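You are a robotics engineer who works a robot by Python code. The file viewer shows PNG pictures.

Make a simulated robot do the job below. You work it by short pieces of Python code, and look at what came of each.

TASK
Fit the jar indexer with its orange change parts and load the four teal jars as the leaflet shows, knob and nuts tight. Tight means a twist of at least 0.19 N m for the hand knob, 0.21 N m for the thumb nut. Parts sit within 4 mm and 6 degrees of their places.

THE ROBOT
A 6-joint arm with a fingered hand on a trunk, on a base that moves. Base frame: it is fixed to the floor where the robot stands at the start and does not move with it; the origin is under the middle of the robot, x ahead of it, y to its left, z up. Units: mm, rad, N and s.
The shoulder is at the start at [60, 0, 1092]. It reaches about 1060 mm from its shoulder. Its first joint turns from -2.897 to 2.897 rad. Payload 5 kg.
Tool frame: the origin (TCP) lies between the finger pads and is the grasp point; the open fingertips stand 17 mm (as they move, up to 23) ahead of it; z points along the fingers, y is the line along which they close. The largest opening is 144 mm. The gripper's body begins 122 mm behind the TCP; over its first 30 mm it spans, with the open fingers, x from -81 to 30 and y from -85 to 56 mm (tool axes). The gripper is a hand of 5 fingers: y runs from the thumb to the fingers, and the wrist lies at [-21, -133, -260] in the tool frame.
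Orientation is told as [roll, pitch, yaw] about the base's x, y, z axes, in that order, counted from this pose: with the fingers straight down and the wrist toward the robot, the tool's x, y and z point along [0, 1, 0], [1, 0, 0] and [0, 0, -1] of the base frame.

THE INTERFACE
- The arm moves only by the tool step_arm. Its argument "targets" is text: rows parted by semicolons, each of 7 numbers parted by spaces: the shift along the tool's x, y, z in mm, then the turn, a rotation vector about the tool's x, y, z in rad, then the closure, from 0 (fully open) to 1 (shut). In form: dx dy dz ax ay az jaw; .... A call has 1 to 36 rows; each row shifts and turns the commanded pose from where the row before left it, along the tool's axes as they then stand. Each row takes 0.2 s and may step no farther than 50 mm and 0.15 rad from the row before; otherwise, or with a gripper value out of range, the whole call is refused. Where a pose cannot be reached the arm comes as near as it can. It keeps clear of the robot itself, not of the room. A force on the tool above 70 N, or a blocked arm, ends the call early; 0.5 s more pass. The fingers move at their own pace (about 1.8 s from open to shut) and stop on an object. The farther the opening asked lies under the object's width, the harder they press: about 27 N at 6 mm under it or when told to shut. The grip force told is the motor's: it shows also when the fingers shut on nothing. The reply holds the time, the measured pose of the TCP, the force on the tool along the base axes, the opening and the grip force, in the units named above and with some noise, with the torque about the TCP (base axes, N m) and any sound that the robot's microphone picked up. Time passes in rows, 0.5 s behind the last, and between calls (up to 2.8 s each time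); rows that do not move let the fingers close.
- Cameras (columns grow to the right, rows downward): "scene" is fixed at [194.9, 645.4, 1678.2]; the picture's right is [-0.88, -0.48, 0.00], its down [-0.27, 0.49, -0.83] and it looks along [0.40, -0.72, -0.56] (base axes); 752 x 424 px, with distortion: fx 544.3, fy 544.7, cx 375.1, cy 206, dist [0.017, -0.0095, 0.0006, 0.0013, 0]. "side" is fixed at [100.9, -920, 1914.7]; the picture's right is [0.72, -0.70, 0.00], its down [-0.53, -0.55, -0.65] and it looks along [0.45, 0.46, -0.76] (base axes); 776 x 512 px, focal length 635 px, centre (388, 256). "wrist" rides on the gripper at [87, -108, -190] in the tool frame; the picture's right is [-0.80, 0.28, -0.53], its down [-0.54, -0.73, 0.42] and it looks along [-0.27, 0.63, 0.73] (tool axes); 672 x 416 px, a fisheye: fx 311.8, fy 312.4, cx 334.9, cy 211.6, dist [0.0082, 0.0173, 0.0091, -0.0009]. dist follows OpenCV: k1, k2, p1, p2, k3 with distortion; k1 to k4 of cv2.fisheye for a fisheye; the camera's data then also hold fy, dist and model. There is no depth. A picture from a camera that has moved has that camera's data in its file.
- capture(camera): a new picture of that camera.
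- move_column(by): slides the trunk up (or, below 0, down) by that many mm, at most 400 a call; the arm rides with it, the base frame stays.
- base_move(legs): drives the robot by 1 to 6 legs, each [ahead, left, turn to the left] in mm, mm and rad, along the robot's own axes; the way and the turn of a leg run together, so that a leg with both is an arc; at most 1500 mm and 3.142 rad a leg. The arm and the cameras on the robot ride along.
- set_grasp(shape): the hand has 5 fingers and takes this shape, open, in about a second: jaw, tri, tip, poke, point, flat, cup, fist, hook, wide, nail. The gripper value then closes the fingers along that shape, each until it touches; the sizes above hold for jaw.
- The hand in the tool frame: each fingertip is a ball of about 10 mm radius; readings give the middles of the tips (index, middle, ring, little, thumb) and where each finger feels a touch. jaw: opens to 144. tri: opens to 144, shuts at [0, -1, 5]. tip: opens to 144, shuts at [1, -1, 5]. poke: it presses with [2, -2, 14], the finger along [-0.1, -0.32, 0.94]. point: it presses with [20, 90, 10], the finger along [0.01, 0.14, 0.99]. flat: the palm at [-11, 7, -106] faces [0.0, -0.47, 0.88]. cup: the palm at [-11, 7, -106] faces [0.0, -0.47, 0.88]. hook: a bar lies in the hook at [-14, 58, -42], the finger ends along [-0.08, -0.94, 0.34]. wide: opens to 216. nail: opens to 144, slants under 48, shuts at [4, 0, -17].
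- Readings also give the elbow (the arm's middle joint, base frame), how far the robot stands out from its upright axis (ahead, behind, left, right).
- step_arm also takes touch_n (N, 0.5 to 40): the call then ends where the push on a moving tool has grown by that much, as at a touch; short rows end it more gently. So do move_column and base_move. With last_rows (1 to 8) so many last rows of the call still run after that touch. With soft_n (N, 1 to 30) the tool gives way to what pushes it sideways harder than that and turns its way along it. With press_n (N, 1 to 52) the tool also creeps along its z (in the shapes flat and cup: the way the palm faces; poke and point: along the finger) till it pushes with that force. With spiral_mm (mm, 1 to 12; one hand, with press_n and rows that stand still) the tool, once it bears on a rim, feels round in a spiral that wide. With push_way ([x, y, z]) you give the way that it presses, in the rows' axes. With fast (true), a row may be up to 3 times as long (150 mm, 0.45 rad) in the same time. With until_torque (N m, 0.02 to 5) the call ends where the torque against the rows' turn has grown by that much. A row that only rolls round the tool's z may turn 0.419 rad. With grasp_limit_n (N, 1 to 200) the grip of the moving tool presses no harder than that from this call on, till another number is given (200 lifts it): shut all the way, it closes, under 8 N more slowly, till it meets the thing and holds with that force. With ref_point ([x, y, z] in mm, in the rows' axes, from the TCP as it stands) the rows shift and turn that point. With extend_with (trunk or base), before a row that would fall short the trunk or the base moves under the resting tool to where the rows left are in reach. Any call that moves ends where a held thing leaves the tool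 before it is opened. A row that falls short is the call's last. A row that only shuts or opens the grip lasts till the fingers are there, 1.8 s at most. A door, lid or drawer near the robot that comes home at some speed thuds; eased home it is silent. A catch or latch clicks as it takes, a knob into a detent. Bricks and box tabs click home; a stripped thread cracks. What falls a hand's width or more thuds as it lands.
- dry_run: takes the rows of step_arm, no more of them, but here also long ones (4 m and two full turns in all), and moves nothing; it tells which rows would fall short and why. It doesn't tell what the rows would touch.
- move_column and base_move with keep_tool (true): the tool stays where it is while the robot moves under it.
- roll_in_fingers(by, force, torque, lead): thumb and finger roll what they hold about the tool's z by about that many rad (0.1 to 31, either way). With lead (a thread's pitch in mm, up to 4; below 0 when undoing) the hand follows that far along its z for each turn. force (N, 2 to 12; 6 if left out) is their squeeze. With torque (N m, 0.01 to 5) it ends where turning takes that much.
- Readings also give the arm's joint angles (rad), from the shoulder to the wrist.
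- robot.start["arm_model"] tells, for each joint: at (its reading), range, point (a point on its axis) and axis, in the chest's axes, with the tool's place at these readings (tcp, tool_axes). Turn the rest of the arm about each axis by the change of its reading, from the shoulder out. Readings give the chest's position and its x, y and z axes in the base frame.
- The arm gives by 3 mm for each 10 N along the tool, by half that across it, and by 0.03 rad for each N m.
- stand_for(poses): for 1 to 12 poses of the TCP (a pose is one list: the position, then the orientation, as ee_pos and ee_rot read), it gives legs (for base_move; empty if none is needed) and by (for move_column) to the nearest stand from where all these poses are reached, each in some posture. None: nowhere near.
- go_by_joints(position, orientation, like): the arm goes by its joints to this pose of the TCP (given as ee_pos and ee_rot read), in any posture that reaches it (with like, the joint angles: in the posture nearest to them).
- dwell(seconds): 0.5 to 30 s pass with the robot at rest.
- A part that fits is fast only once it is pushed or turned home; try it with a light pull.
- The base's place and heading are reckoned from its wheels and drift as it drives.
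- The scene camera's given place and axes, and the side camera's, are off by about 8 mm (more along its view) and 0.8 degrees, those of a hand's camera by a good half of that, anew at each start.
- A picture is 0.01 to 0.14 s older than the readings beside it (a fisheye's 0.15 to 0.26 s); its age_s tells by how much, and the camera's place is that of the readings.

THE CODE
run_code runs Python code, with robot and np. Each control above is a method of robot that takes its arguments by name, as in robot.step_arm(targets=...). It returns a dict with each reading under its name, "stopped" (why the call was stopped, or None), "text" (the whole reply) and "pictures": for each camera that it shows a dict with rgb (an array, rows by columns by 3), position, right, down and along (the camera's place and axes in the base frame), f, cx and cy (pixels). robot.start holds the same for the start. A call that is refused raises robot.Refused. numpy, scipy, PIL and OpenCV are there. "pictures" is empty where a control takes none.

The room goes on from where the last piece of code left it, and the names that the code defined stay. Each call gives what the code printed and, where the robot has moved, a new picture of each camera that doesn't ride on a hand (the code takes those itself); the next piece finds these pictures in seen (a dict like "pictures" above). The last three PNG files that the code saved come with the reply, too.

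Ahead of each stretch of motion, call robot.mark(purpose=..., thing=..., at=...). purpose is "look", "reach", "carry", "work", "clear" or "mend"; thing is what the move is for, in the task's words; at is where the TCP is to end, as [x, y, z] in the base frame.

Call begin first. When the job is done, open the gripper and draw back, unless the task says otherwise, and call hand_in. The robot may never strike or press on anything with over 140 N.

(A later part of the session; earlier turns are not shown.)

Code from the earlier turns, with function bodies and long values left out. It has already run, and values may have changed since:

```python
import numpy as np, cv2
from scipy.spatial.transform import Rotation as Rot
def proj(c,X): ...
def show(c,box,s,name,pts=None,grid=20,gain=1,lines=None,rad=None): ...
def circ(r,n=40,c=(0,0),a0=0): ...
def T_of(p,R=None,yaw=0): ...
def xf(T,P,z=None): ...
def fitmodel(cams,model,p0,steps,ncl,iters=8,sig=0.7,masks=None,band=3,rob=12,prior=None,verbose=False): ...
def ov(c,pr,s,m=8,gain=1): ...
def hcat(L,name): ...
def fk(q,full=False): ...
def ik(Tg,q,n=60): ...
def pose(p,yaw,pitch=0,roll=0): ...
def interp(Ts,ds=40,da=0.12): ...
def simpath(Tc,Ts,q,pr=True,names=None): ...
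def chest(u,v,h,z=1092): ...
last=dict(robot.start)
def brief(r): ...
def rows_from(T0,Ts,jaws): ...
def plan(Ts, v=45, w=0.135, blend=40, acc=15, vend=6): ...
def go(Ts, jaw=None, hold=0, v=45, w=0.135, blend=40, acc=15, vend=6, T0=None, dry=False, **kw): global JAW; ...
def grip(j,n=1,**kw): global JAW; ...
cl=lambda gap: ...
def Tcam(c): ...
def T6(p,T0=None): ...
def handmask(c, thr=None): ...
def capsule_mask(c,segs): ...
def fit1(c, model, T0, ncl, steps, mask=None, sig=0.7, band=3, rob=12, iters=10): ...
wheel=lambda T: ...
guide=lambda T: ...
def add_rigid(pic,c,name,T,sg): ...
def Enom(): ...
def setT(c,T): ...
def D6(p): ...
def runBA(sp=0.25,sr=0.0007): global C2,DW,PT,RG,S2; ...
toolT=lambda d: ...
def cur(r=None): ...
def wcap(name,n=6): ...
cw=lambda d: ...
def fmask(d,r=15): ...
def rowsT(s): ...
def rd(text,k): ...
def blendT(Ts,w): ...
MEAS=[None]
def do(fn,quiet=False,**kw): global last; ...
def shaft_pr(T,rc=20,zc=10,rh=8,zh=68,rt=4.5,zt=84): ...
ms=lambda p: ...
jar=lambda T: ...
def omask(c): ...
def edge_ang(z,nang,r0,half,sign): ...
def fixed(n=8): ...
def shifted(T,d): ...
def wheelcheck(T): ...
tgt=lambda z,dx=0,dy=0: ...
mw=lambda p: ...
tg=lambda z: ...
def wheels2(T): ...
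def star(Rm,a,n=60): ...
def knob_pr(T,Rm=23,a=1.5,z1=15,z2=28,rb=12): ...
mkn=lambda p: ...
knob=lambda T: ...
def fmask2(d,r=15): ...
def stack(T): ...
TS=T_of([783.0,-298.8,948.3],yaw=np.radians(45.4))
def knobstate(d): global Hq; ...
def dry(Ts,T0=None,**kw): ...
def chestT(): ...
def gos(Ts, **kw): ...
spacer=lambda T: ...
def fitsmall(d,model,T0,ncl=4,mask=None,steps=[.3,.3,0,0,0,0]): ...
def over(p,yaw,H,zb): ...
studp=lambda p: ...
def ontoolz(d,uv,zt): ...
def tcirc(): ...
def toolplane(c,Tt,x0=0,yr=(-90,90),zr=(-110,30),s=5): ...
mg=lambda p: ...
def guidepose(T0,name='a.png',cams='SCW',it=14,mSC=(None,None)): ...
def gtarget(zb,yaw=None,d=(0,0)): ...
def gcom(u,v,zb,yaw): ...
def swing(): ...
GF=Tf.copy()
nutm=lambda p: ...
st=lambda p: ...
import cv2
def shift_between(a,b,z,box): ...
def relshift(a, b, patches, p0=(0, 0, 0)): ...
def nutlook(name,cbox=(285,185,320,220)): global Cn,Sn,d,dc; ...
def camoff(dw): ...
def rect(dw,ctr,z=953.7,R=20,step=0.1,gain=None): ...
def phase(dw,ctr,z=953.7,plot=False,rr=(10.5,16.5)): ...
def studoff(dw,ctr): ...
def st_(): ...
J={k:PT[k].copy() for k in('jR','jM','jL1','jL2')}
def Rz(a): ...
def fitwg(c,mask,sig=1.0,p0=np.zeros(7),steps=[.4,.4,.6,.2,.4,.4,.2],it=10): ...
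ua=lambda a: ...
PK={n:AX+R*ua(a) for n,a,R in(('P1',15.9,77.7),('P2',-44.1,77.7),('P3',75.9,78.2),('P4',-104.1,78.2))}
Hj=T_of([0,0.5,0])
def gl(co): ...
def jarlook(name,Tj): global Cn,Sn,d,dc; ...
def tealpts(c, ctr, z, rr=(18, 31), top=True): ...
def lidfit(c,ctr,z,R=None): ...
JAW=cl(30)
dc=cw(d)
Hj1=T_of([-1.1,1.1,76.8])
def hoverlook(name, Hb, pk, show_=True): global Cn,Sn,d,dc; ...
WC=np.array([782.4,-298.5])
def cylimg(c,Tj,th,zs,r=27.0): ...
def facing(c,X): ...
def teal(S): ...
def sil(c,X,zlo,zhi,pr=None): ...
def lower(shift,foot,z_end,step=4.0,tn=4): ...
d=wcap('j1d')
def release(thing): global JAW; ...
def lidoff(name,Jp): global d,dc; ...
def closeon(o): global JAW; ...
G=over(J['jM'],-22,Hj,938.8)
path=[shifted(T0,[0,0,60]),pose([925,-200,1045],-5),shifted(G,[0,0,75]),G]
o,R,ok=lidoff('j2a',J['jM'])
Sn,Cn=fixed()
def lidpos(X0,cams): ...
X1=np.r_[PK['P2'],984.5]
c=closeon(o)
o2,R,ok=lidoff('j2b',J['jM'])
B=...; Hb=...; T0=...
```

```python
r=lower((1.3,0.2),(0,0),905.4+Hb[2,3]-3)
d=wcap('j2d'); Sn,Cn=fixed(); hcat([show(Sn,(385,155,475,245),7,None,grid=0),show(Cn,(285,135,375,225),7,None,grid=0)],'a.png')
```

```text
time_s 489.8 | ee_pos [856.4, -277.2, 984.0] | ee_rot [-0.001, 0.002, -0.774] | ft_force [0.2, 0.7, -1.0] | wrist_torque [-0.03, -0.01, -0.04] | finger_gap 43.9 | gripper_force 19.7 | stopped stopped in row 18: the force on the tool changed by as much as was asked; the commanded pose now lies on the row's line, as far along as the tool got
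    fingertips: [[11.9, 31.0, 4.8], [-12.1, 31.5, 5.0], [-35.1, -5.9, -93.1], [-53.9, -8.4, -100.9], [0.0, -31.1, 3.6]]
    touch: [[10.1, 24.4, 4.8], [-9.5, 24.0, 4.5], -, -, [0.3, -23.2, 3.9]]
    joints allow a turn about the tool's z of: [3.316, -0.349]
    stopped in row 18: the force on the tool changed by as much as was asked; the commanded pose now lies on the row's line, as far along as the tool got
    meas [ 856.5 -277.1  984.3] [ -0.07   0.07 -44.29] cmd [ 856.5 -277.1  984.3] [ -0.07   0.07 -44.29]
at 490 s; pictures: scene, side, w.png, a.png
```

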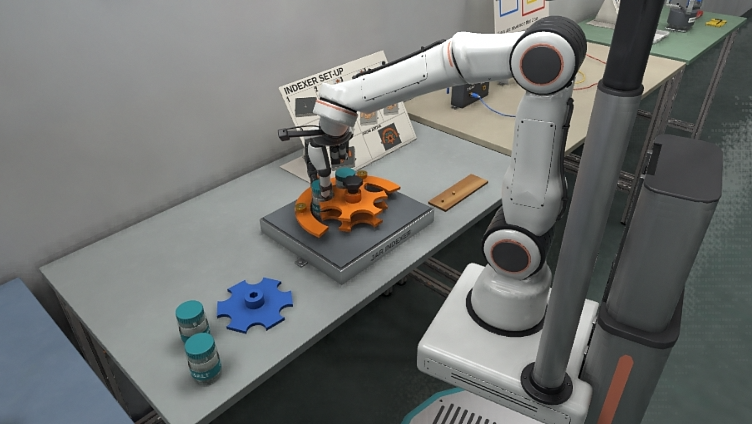

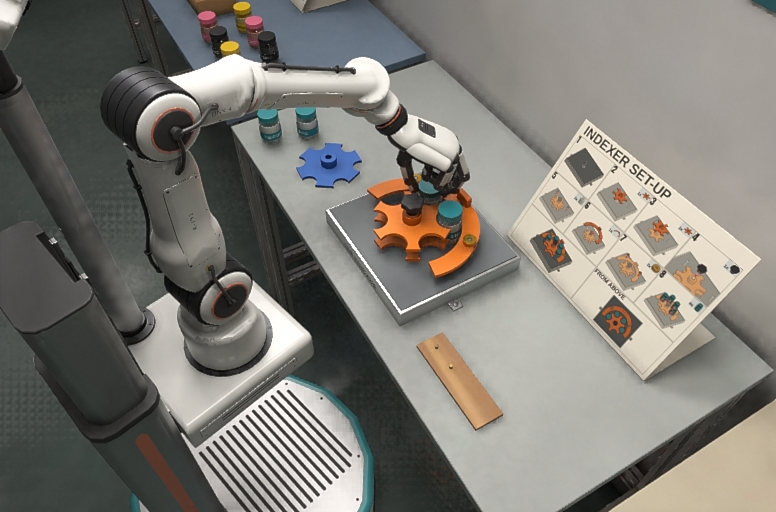

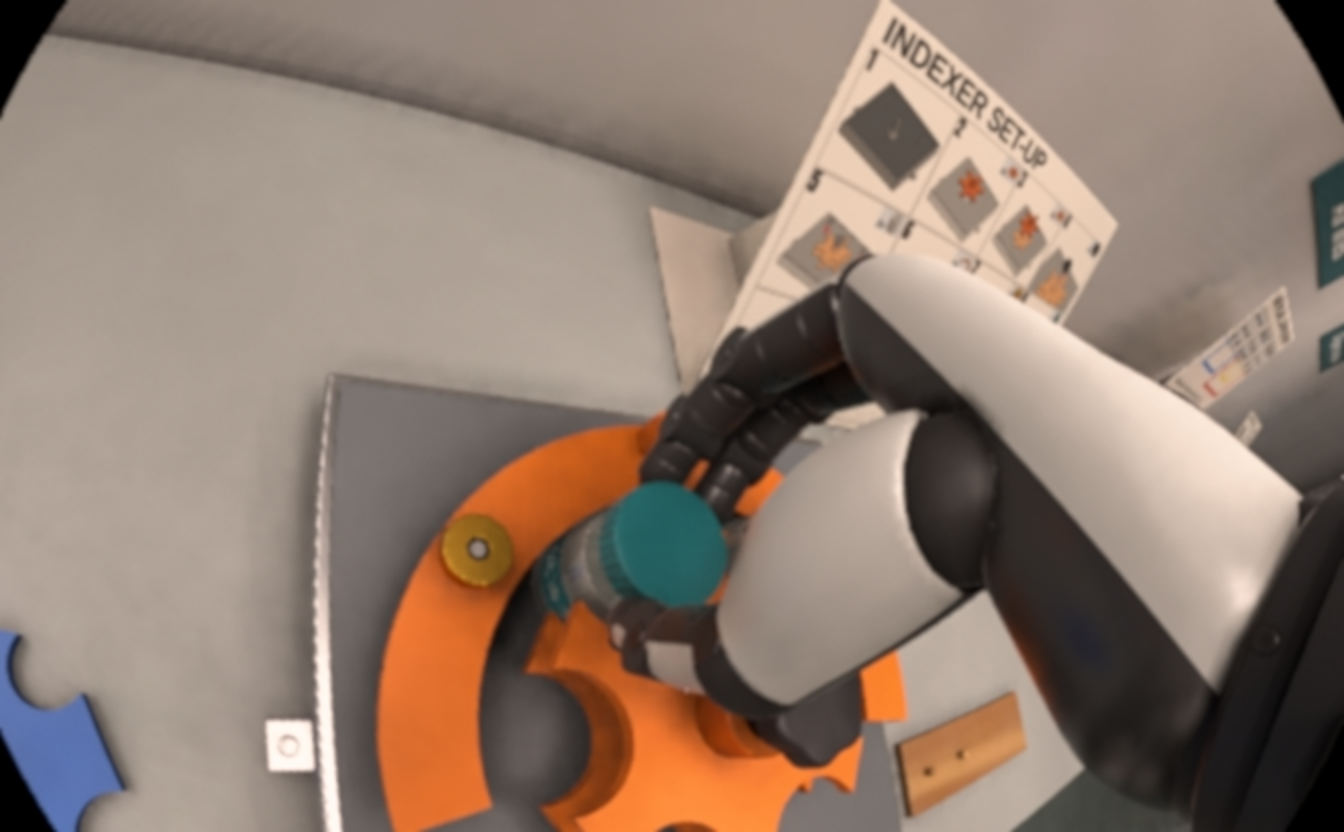

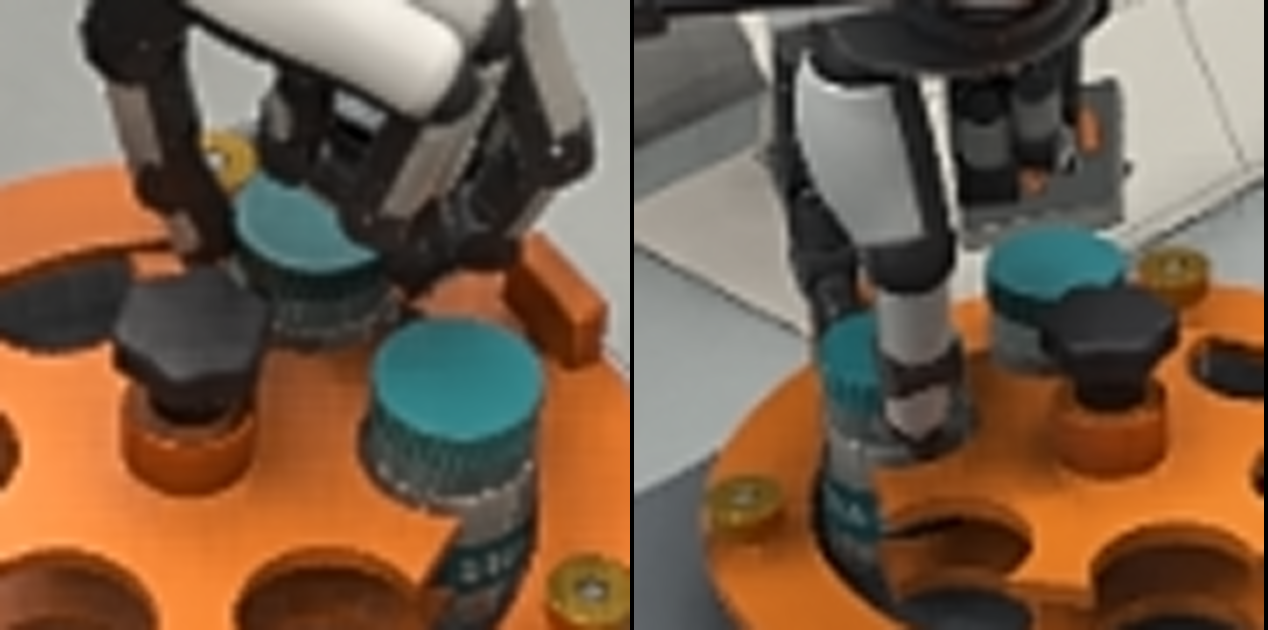

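```python
T0=cur()
G3=over(J['jL2'],12,Hj,938.8); G4=over(J['jL1'],20,Hj,938.8)
B3=over(PK['P4'],-44.1,Hj1,963); B4=over(PK['P3'],15.9,Hj1,963)
p3=[shifted(T0,[0,0,62]),pose([885,-60,1045],-18),shifted(G3,[0,0,75]),G3]
c3=[shifted(G3,[0,0,150]),pose([810,-180,1110],-25),shifted(B3,[0,0,68]),B3]
p4=[shifted(B3,[0,0,-55]),shifted(B3,[0,0,20]),pose([790,-100,1060],-15),shifted(G4,[0,0,80]),G4]
c4=[shifted(G4,[0,0,130]),shifted(B4,[0,0,36]),B4,shifted(B4,[0,0,-55]),shifted(B4,[0,0,40])]
q=simpath(chestT(),[T0]+p3+c3+p4+c4,np.array(last['joint angles']))
print(dry(p3+c3+p4+c4))
```

```text
0 err 0.0 smin 0.33 dq 0.10 [-0.03 -0.16  2.05 -0.88  1.02  0.84] elbow [ 345. -214. 1397.]
1 err 0.0 smin 0.34 dq 0.07 [-0.42 -0.04  1.93 -0.84  0.97  0.78] elbow [ 385. -204. 1396.]
2 err 0.0 smin 0.29 dq 0.06 [-0.7   0.19  1.74 -0.68  0.79  0.57] elbow [ 443. -146. 1381.]
3 err 0.0 smin 0.24 dq 0.11 [-0.7   0.26  1.84 -0.75  0.62  0.77] elbow [ 461. -131. 1373.]
4 err 0.0 smin 0.26 dq 0.11 [-0.7   0.15  1.6  -0.65  0.98  0.41] elbow [ 433. -154. 1385.]
5 err 0.0 smin 0.33 dq 0.08 [-0.22 -0.36  2.06 -0.77  1.12  0.53] elbow [ 278. -233. 1386.]
6 err 0.0 smin 0.30 dq 0.10 [ 0.28 -0.43  2.12 -0.66  1.05  0.37] elbow [ 256. -184. 1379.]
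7 err 0.0 smin 0.26 dq 0.10 [ 0.28 -0.4   2.27 -0.66  0.86  0.51] elbow [ 264. -186. 1382.]
8 err 0.0 smin 0.23 dq 0.08 [ 0.28 -0.35  2.37 -0.71  0.7   0.67] elbow [ 280. -190. 1386.]
9 err 0.0 smin 0.25 dq 0.11 [ 0.28 -0.41  2.23 -0.66  0.92  0.47] elbow [ 260. -185. 1381.]
10 err 0.0 smin 0.27 dq 0.10 [-0.41 -0.36  2.18 -0.79  1.    0.66] elbow [ 283. -249. 1386.]
11 err 0.0 smin 0.29 dq 0.08 [-0.85  0.12  1.81 -0.69  0.8   0.59] elbow [ 416. -153. 1388.]
12 err 0.0 smin 0.23 dq 0.12 [-0.85  0.2   1.92 -0.78  0.61  0.82] elbow [ 434. -132. 1380.]
13 err 0.0 smin 0.26 dq 0.10 [-0.85  0.09  1.72 -0.67  0.92  0.48] elbow [ 409. -160. 1390.]
14 err 0.0 smin 0.25 dq 0.17 [ 0.21 -0.36  2.15  0.15  0.94 -0.93] elbow [ 277. -196. 1386.]
15 err 0.0 smin 0.26 dq 0.10 [ 0.21 -0.34  2.22  0.22  0.84 -0.95] elbow [ 283. -197. 1388.]
16 err 0.0 smin 0.23 dq 0.08 [ 0.21 -0.29  2.32  0.35  0.68 -1.02] elbow [ 300. -201. 1391.]
17 err 0.0 smin 0.25 dq 0.09 [ 0.21 -0.36  2.14  0.14  0.95 -0.93] elbow [ 277. -196. 1386.]
every row is in reach
fingertips at the last pose, as now bent (base frame): [[827.0, -201.0, 1074.0], [833.0, -224.0, 1074.0], [804.0, -257.0, 1172.0], [807.0, -275.0, 1180.0], [770.0, -230.0, 1075.0]]
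at 490 s; pictures: scene, side
```

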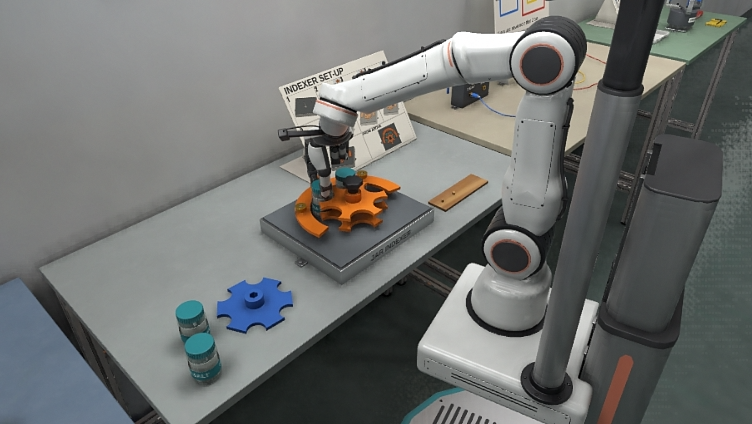

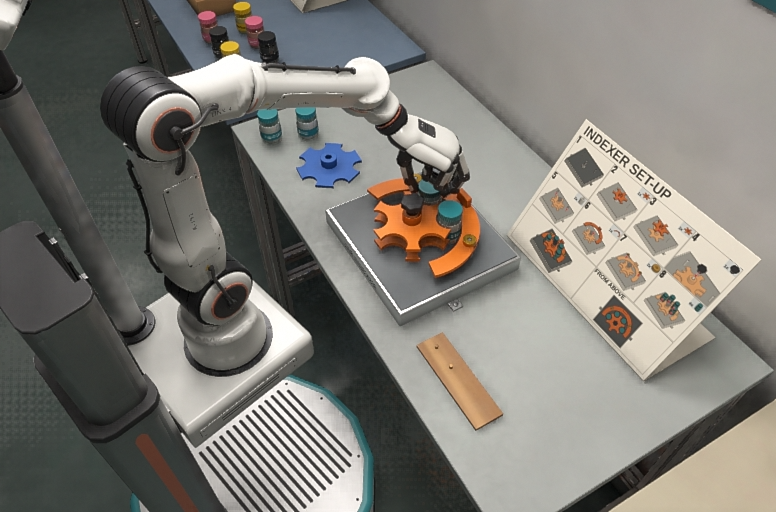

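```python
r=release('second teal jar')
robot.mark(purpose='reach',thing='third teal jar',at=[float(x) for x in G3[:3,3]])
p3[0]=pose(cur()[:3,3]+[0,0,62],-44.1)
r=gos(p3,jaw=[cl(58),cl(64),cl(64),cl(64)],acc=12,vend=4,w=0.12,hold=2)
o,R,ok=lidoff('j3a',J['jL2'])
Sn,Cn=fixed()
for n_ in('P2','P1'):
    X1=np.r_[PK[n_],985.5]; print(n_,'lid',lidpos(X1,[Sn,Cn]).round(1),'pocket',X1.round(1))
hcat([show(Sn,(360,165,490,285),5,None,grid=0),show(Cn,(288,160,408,245),5,None,grid=0)],'b.png')
```

```text
time_s 491.9 | ee_pos [855.6, -277.2, 982.5] | ee_rot [-0.001, 0.002, -0.774] | ft_force [-0.4, 0.2, -0.8] | wrist_torque [0.01, -0.04, 0.01] | finger_gap 58.1 | gripper_force 0.1 | stopped None
    fingertips: [[13.1, 38.7, 4.5], [-12.2, 37.9, 5.8], [-34.9, -11.7, -78.5], [-51.4, -10.6, -88.0], [0.4, -40.4, 3.3]]
    joints allow a turn about the tool's z of: [3.316, -0.349]
    meas [ 855.5 -276.5  982.7] [ -0.06   0.12 -44.3 ] cmd [ 856.3 -277.   983.3] [ -0.07   0.09 -44.29]
time_s 496.6 | ee_pos [872.7, 160.7, 939.1] | ee_rot [-0.001, -0.002, 0.21] | ft_force [-0.4, 0.6, 0.1] | wrist_torque [-0.03, 0.0, -0.02] | finger_gap 63.6 | gripper_force 0.0 | stopped None
    mean force: [-0.16, -0.19, 0.18]
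    fingertips: [[13.1, 42.1, 5.3], [-11.7, 42.3, 5.3], [-34.9, -11.7, -78.5], [-51.4, -10.6, -88.0], [-0.5, -43.3, 3.8]]
    joints allow a turn about the tool's z of: [2.094, -0.175]
    meas [871.4 161.2 939.2] [ 0.03 -0.12 12.01] cmd [872.1 159.9 938.9] [ 0.01 -0.03 12.  ]
lid [870.6 160.4 940.7] R 24.50 ok 0.81 in tool [-1.4  0.2 -1.4]
P2 lid [ 835.9 -353.9  987.1] pocket [ 838.2 -352.6  985.5]
P1 lid [ 856.9 -277.3  986.3] pocket [ 857.1 -277.2  985.5]
at 497 s; pictures: scene, side, w.png, a.png, b.png
```

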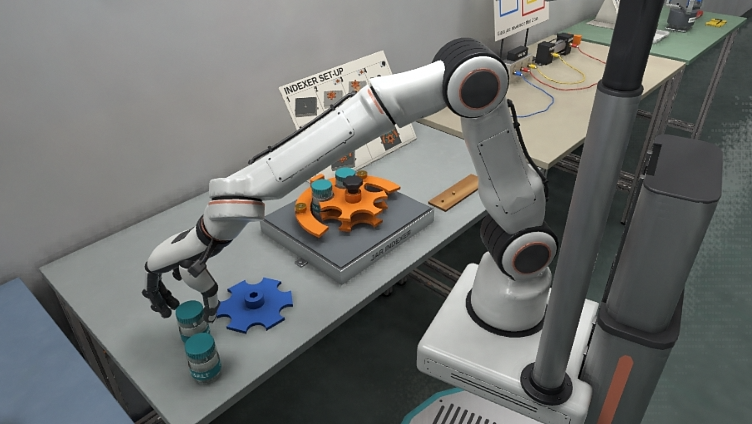

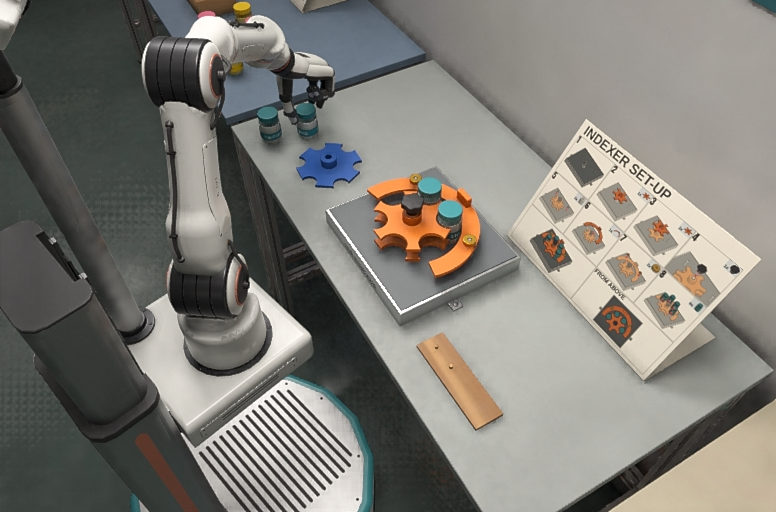

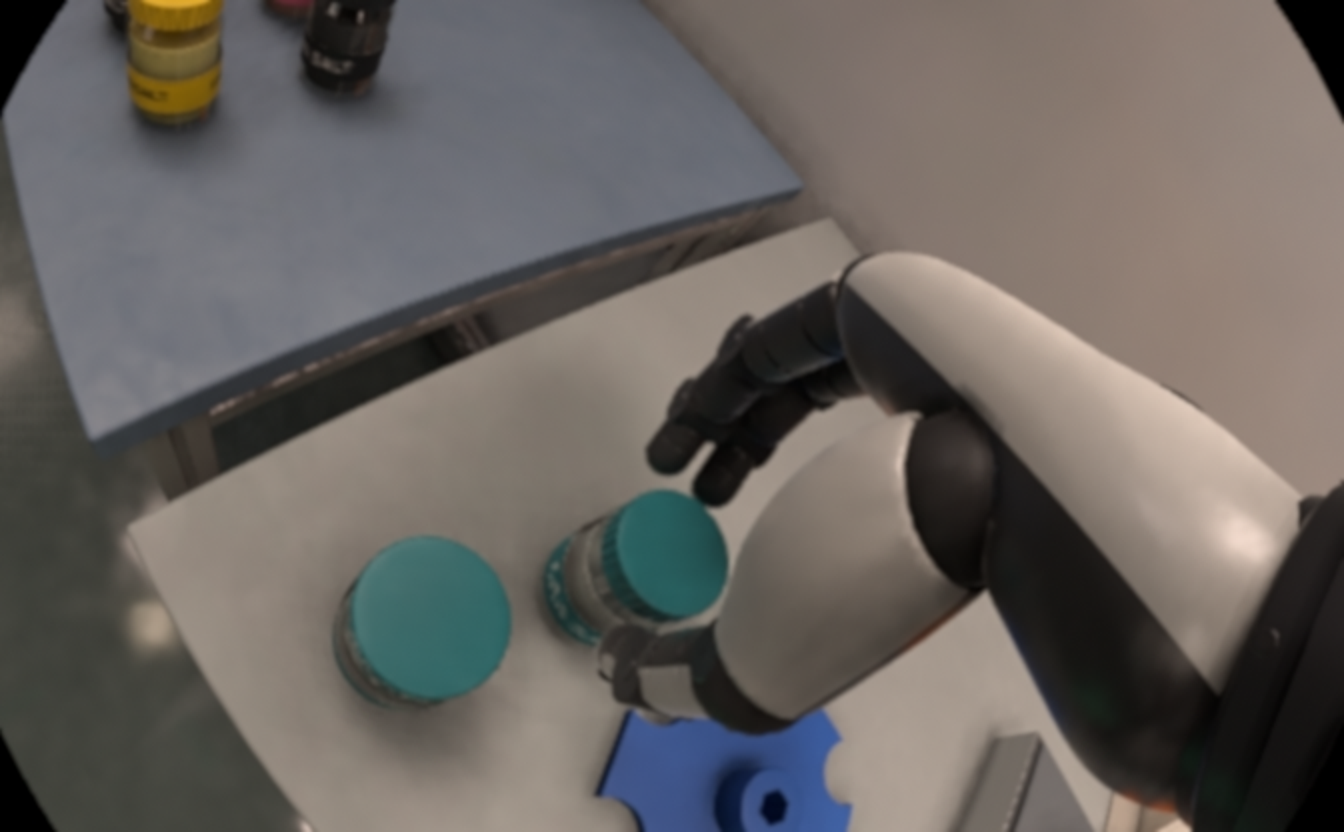

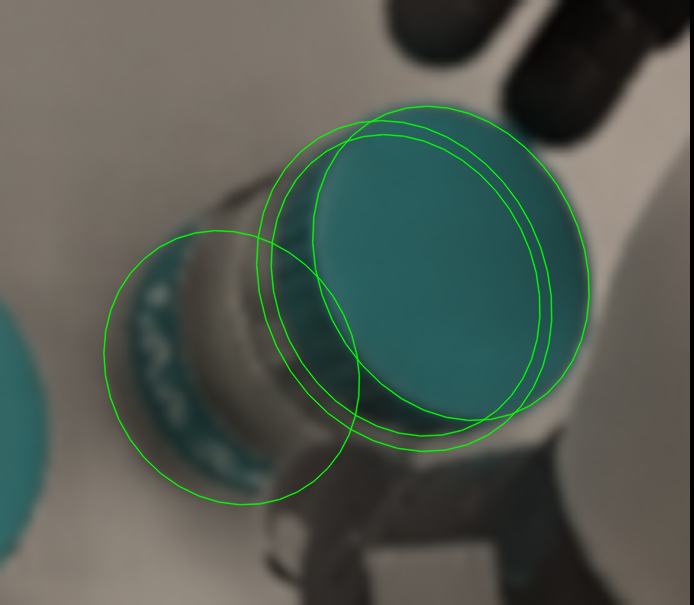

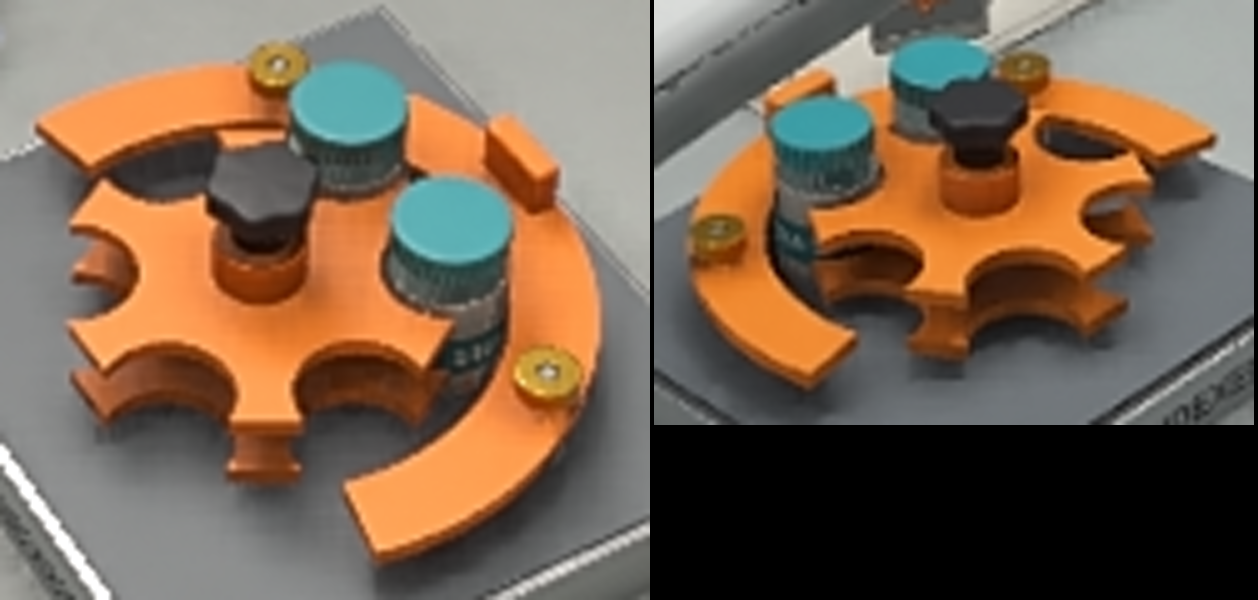

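```python
c=closeon(o)
o2,R,ok=lidoff('j3b',J['jL2'])
def hover2(name,Hb,pk):
    global d,dc,Sn,Cn
    d=wcap(name); dc=cw(d); Sn,Cn=fixed()
    h=np.array([Hb[0,3],Hb[1,3],Hb[2,3]-79]); X=xf(d['T'],h)[0]
    print('readings: pocket - lid',(pk-xf(blendT([MEAS[0],cur()],[1,1]),h)[0][:2]).round(1))
    Xw,R,ok=lidfit(dc,X,X[2]); print('lid in tool (wrist)',xf(np.linalg.inv(d['T']),Xw)[0].round(1),'R %.2f ok %.2f'%(R,ok))
    if ok>0.6 and abs(R-24.7)<0.6: X=Xw
    tl=cv2.dilate((teal(np.asarray(dc['rgb'],float))>0.2).astype(np.uint8),np.ones((9,9),np.uint8))==0
    mk=fmask(dc)&capsule_mask(dc,[(proj(dc,X[None])[0],proj(dc,X[None]-[0,0,79])[0],36)])&tl
    p,mw=fitwg([dc],[mk]); print('wheel (wrist)',(TS[:2,3]+p[:2]).round(1),'ang %.2f dz %.1f'%(45.4+p[3],p[2]),'guide-wheel',(GF[:2,3]+p[4:6]-TS[:2,3]-p[:2]).round(1))
    print('wrist: pocket - lid',(pk-WC+TS[:2,3]+p[:2]-X[:2]).round(1))
    A=[];b=[]
    for nm,c_,bias in(('S',Sn,-0.4),('C',Cn,0.2)):
        v,n=sil(c_,X,-58,-52); print(nm,'lid',sil(c_,X,-6,-3)[0],'label',v,n); A.append(n); b.append(v[2]-bias)
    lab=X[:2]+np.linalg.solve(A,b); print('fixed: pocket - label',(pk+[-0.6,-0.3]-lab).round(1))
    m=jar(T_of(X)); hcat([ov(dc,m,5,m=20,gain=1.2),ov(Sn,m,7),ov(Cn,m,7)],'a.png'); return X
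if 40<last['finger_gap']<47 and last['gripper_force']>12:
    Hb=T_of([(o2[0]*2+c[0])/3,(o2[1]*2+c[1])/3,o2[2]+79])
    B=over(PK['P4'],-52,Hb,963)
    robot.mark(purpose='carry',thing='third teal jar',at=[float(x) for x in over(PK['P4'],-52,Hb,905.4)[:3,3]])
    T0=cur()
    r=gos([shifted(T0,[0,0,140]),pose([840,-270,1105],-35),shifted(B,[0,0,62]),B],acc=10,vend=4,hold=3,blend=[60,60,25])
    X=hover2('j3c',Hb,PK['P4'])
```

```text
yaw 12.0 tq [0.0, 0.01, -0.03] F [0.5, 0.0, -0.4] gap 42.7 grip 19.9 c [-0.3  0.7  4.7] 25.0 D [32.7 34.2 32.3] tipx [ 12.3 -13.5   0.6] None
lid [874.1 160.4 940.5] R 24.68 ok 0.73 in tool [ 0.7  2.3 -2.1]
time_s 504.5 | ee_pos [762.8, -373.2, 1038.7] | ee_rot [0.001, 0.006, -0.909] | ft_force [-0.6, -0.7, -2.7] | wrist_torque [0.03, 0.01, -0.03] | finger_gap 42.0 | gripper_force 20.0 | stopped None
    mean force: [0.14, 0.09, -2.22]
    fingertips: [[11.8, 30.4, 4.9], [-12.2, 29.5, 4.7], [-36.2, -6.2, -92.9], [-51.8, -8.5, -100.6], [0.6, -31.6, 4.4]]
    touch: [[8.1, 25.1, 5.2], [-10.1, 24.0, 5.5], -, -, [-1.5, -23.9, 3.9]]
    joints allow a turn about the tool's z of: [3.316, -0.349]
    meas [ 761.8 -373.  1039. ] [  0.04   0.34 -52.05] cmd [ 761.9 -373.1 1039.7] [  0.01   0.08 -52.01]
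readings: pocket - lid [ 0.1 -0.1]
lid in tool (wrist) [ 0.3  2.1 -2.1] R 24.64 ok 0.72
wheel (wrist) [ 781.3 -299.2] ang 46.25 dz 2.4 guide-wheel [-1.1  0.4]
wrist: pocket - lid [-0.1 -0.8]
S lid [-28.9  25.4  -1.7] label [-29.5  24.3  -2.6] [ 0.64 -0.77]
C lid [-24.1  24.   -0.1] label [-26.2  26.2  -0. ] [-0.87 -0.49]
fixed: pocket - label [ 1.3 -2.5]
at 504 s; pictures: scene, side, w.png, a.png
```

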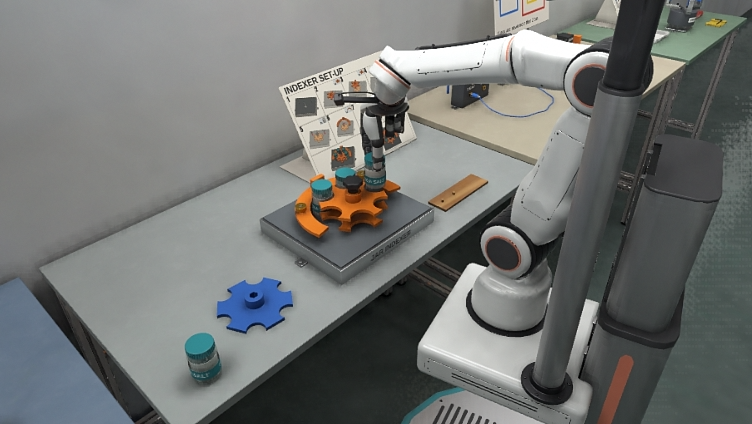

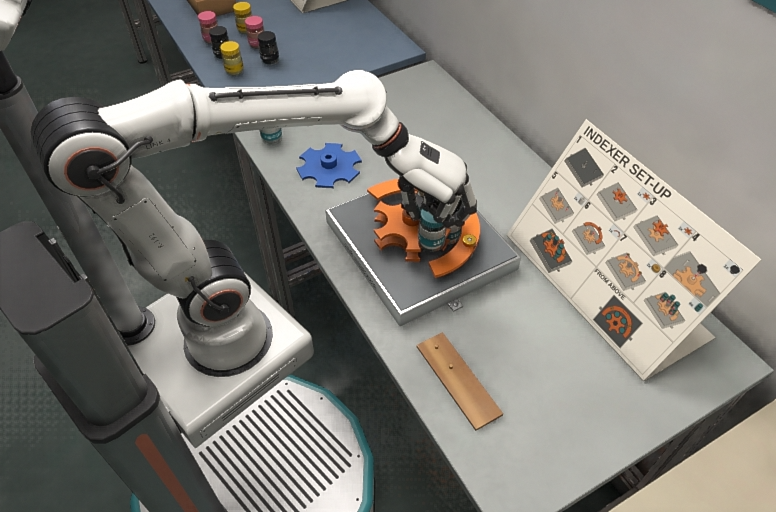

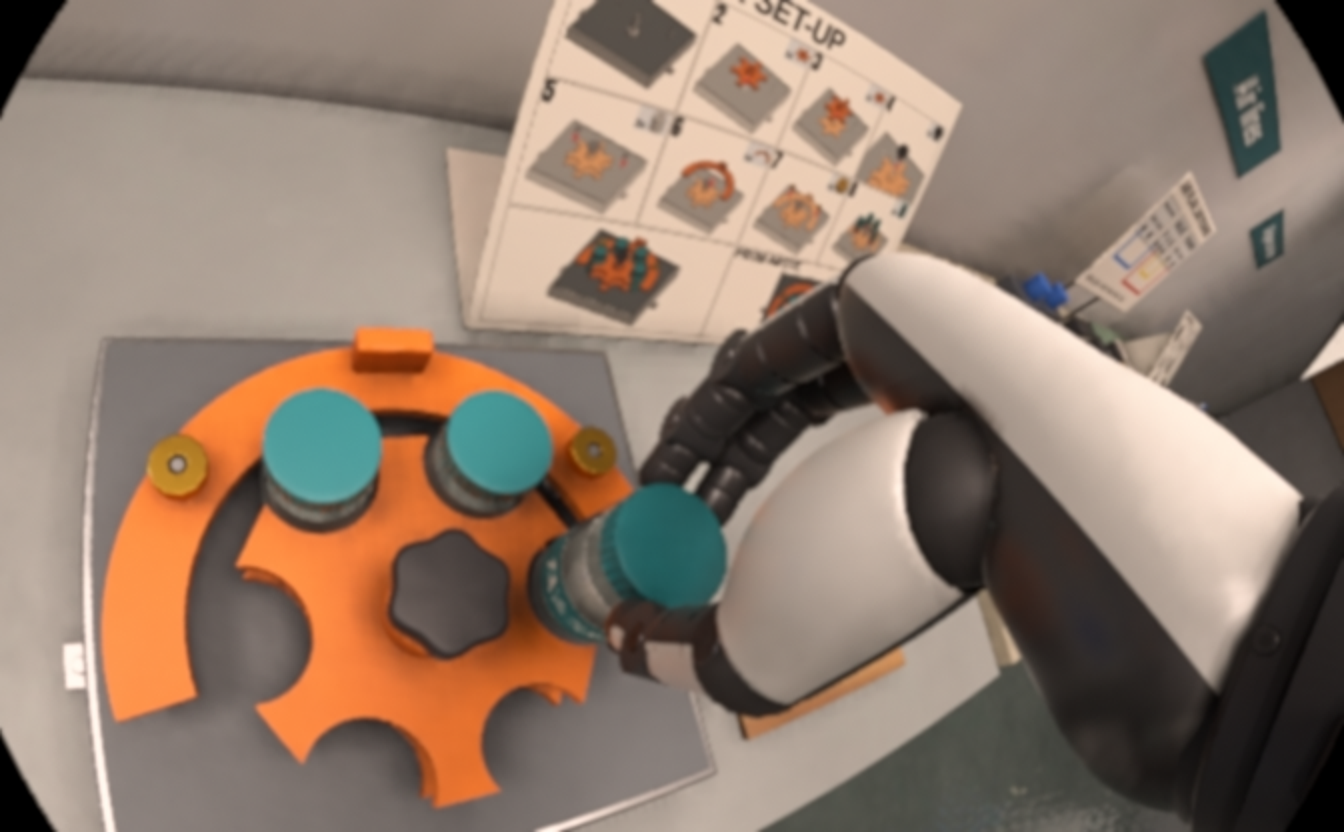

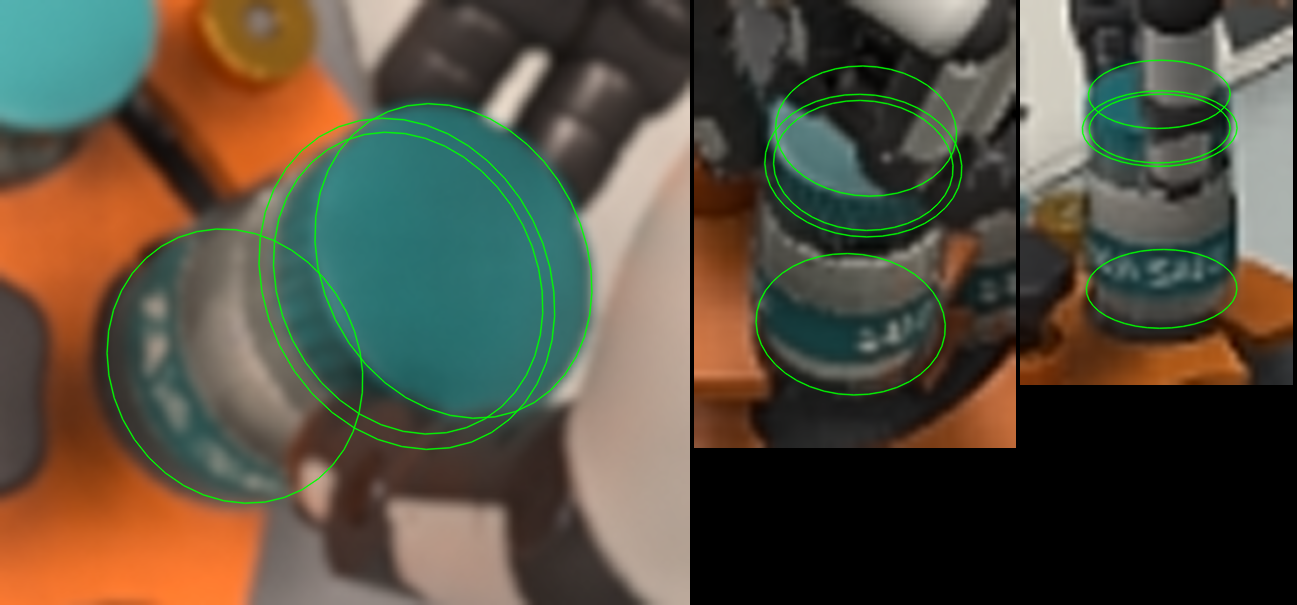

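```python
r=lower((0.7,-1.3),(0.4,-0.4),905.4+Hb[2,3]-2.5)
d=wcap('j3d'); Sn,Cn=fixed(); hcat([show(Sn,(385,185,475,275),7,None,grid=0),show(Cn,(325,130,415,220),7,None,grid=0)],'a.png')
```

```text
time_s 508.6 | ee_pos [763.3, -375.6, 982.8] | ee_rot [-0.002, -0.004, -0.907] | ft_force [0.1, 0.9, -0.9] | wrist_torque [0.04, -0.01, 0.0] | finger_gap 42.0 | gripper_force 20.4 | stopped stopped in row 18: the force on the tool changed by as much as was asked; the commanded pose now lies on the row's line, as far along as the tool got
    fingertips: [[11.8, 30.4, 4.9], [-12.2, 29.5, 4.7], [-36.2, -6.2, -92.9], [-51.8, -8.5, -100.6], [0.6, -31.6, 4.4]]
    touch: [[8.9, 24.9, 4.9], [-10.1, 24.2, 4.5], -, -, [-1.8, -23.5, 4.4]]
    joints allow a turn about the tool's z of: [3.316, -0.349]
    stopped in row 18: the force on the tool changed by as much as was asked; the commanded pose now lies on the row's line, as far along as the tool got
    meas [ 763.5 -375.6  982.8] [ -0.08  -0.22 -52.03] cmd [ 763.5 -375.6  982.8] [ -0.08  -0.22 -52.03]
at 509 s; pictures: scene, side, w.png, a.png
```

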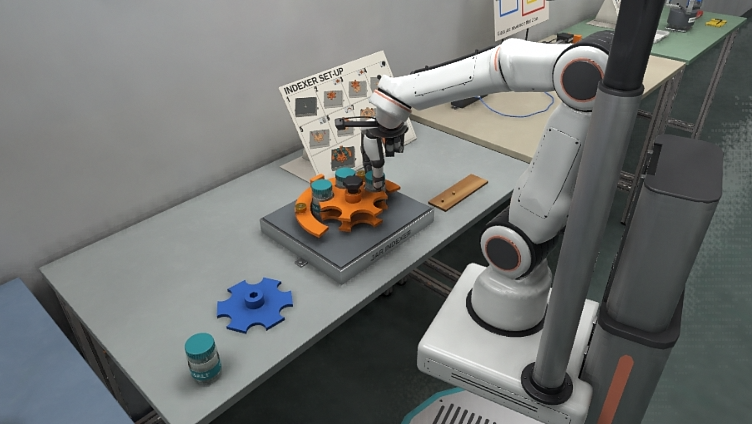

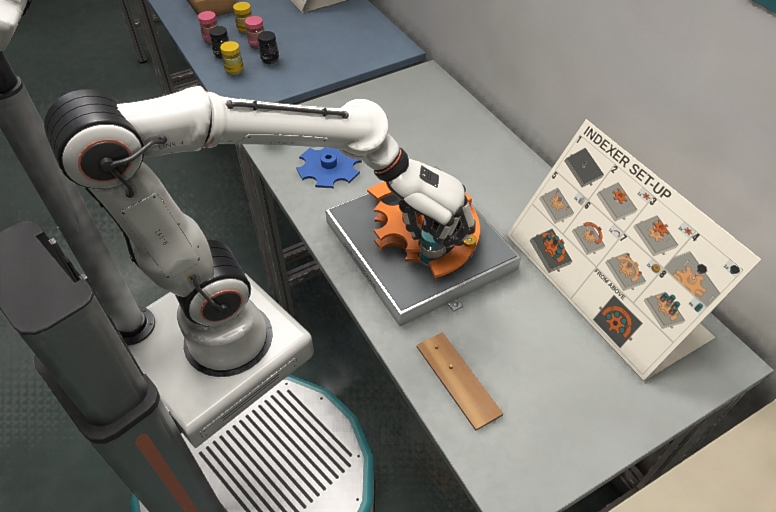

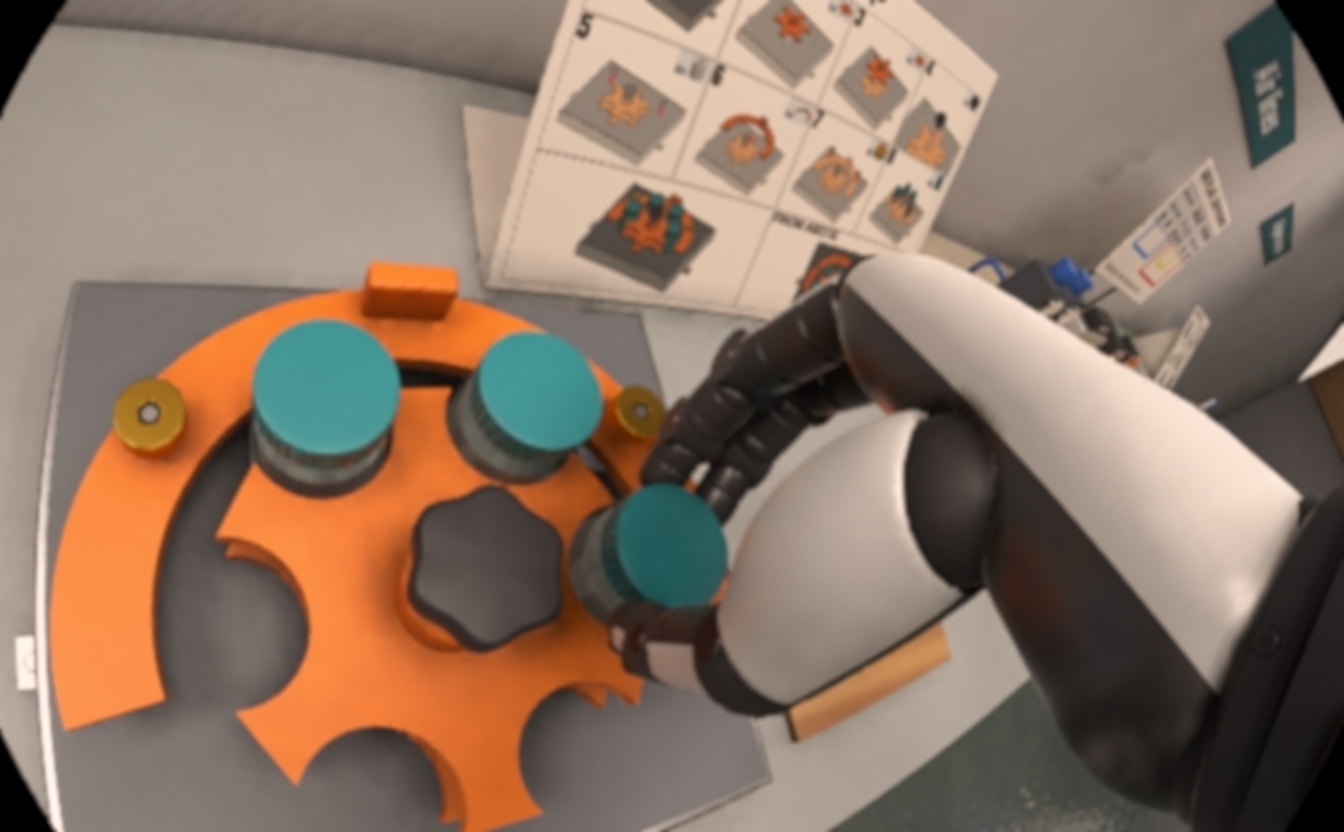

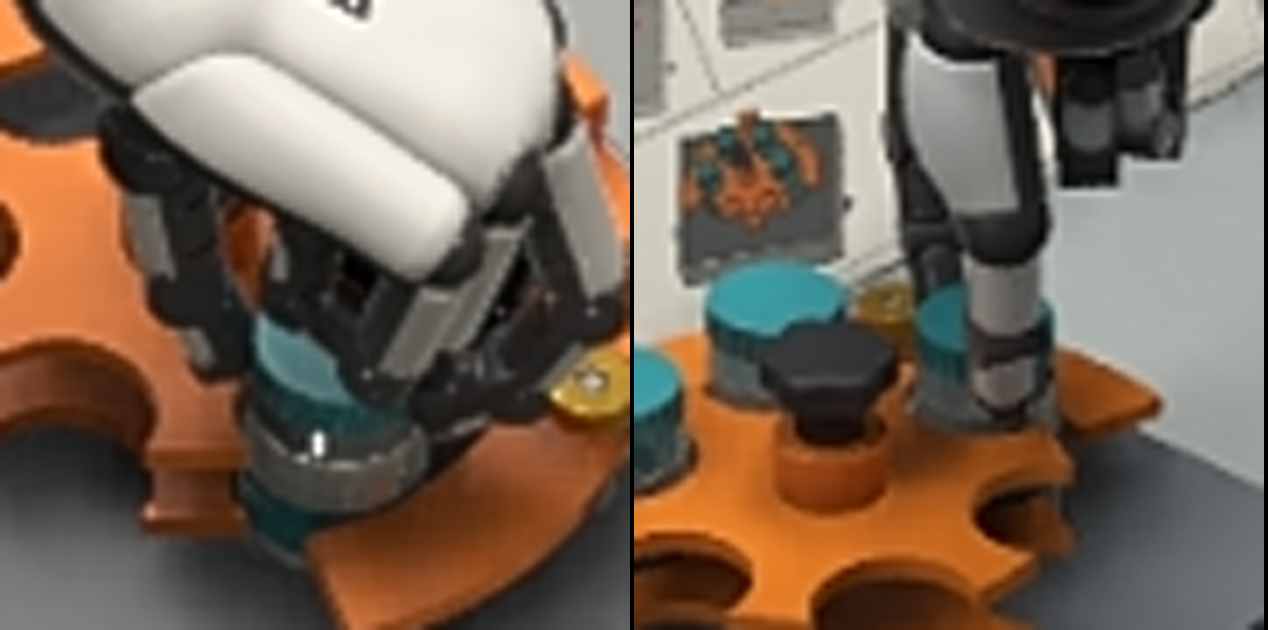

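```python
r=release('third teal jar')
robot.mark(purpose='reach',thing='fourth teal jar',at=[float(x) for x in G4[:3,3]])
p4=[pose(cur()[:3,3]+[0,0,78],-52),pose([805,-100,1060],-17),shifted(G4,[0,0,80]),G4]
r=gos(p4,jaw=[cl(58),cl(64),cl(64),cl(64)],acc=12,vend=4,w=0.12,hold=2)
o,R,ok=lidoff('j4a',J['jL1'])
Sn,Cn=fixed()
for n_ in('P2','P1','P4'):
    X1=np.r_[PK[n_],985.5]; print(n_,'lid',lidpos(X1,[Sn,Cn]).round(1),'pocket',X1.round(1))
hcat([show(Sn,(360,165,490,285),5,None,grid=0),show(Cn,(288,160,408,245),5,None,grid=0)],'b.png')
```

```text
time_s 510.1 | ee_pos [763.1, -376.6, 982.0] | ee_rot [-0.002, -0.004, -0.907] | ft_force [0.1, -0.1, 0.5] | wrist_torque [0.04, 0.01, 0.03] | finger_gap 58.1 | gripper_force 0.1 | stopped None
    fingertips: [[11.3, 37.7, 5.3], [-11.8, 38.9, 5.1], [-36.0, -9.6, -79.7], [-51.1, -12.9, -89.0], [-0.5, -40.4, 4.1]]
    joints allow a turn about the tool's z of: [3.316, -0.349]
    meas [ 762.9 -375.8  982.4] [ -0.1   -0.16 -52.  ] cmd [ 763.3 -375.7  982.1] [ -0.09  -0.2  -52.02]
time_s 515.4 | ee_pos [792.5, 213.0, 940.0] | ee_rot [-0.004, -0.002, 0.352] | ft_force [0.7, -0.7, -0.1] | wrist_torque [0.0, 0.05, 0.0] | finger_gap 63.6 | gripper_force 0.0 | stopped None
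    mean force: [0.28, -0.16, -0.14]
    fingertips: [[11.8, 42.3, 4.3], [-12.1, 42.2, 5.6], [-36.3, -9.9, -79.3], [-51.9, -12.3, -87.8], [-0.2, -42.7, 4.4]]
    joints allow a turn about the tool's z of: [2.269, -0.175]
    meas [792.4 213.8 938.4] [-0.18 -0.11 20.2 ] cmd [794.2 213.3 938.7] [-0.05 -0.03 20.05]
lid [791.9 213.6 939.4] R 24.45 ok 0.79 in tool [-0.7 -0.8 -2.5]
P2 lid [ 836.9 -353.2  985.8] pocket [ 838.2 -352.6  985.5]
P1 lid [ 856.1 -278.   987.1] pocket [ 857.1 -277.2  985.5]
P4 lid [ 762.9 -376.4  986.5] pocket [ 763.3 -374.3  985.5]
at 515 s; pictures: scene, side, w.png, a.png, b.png
```

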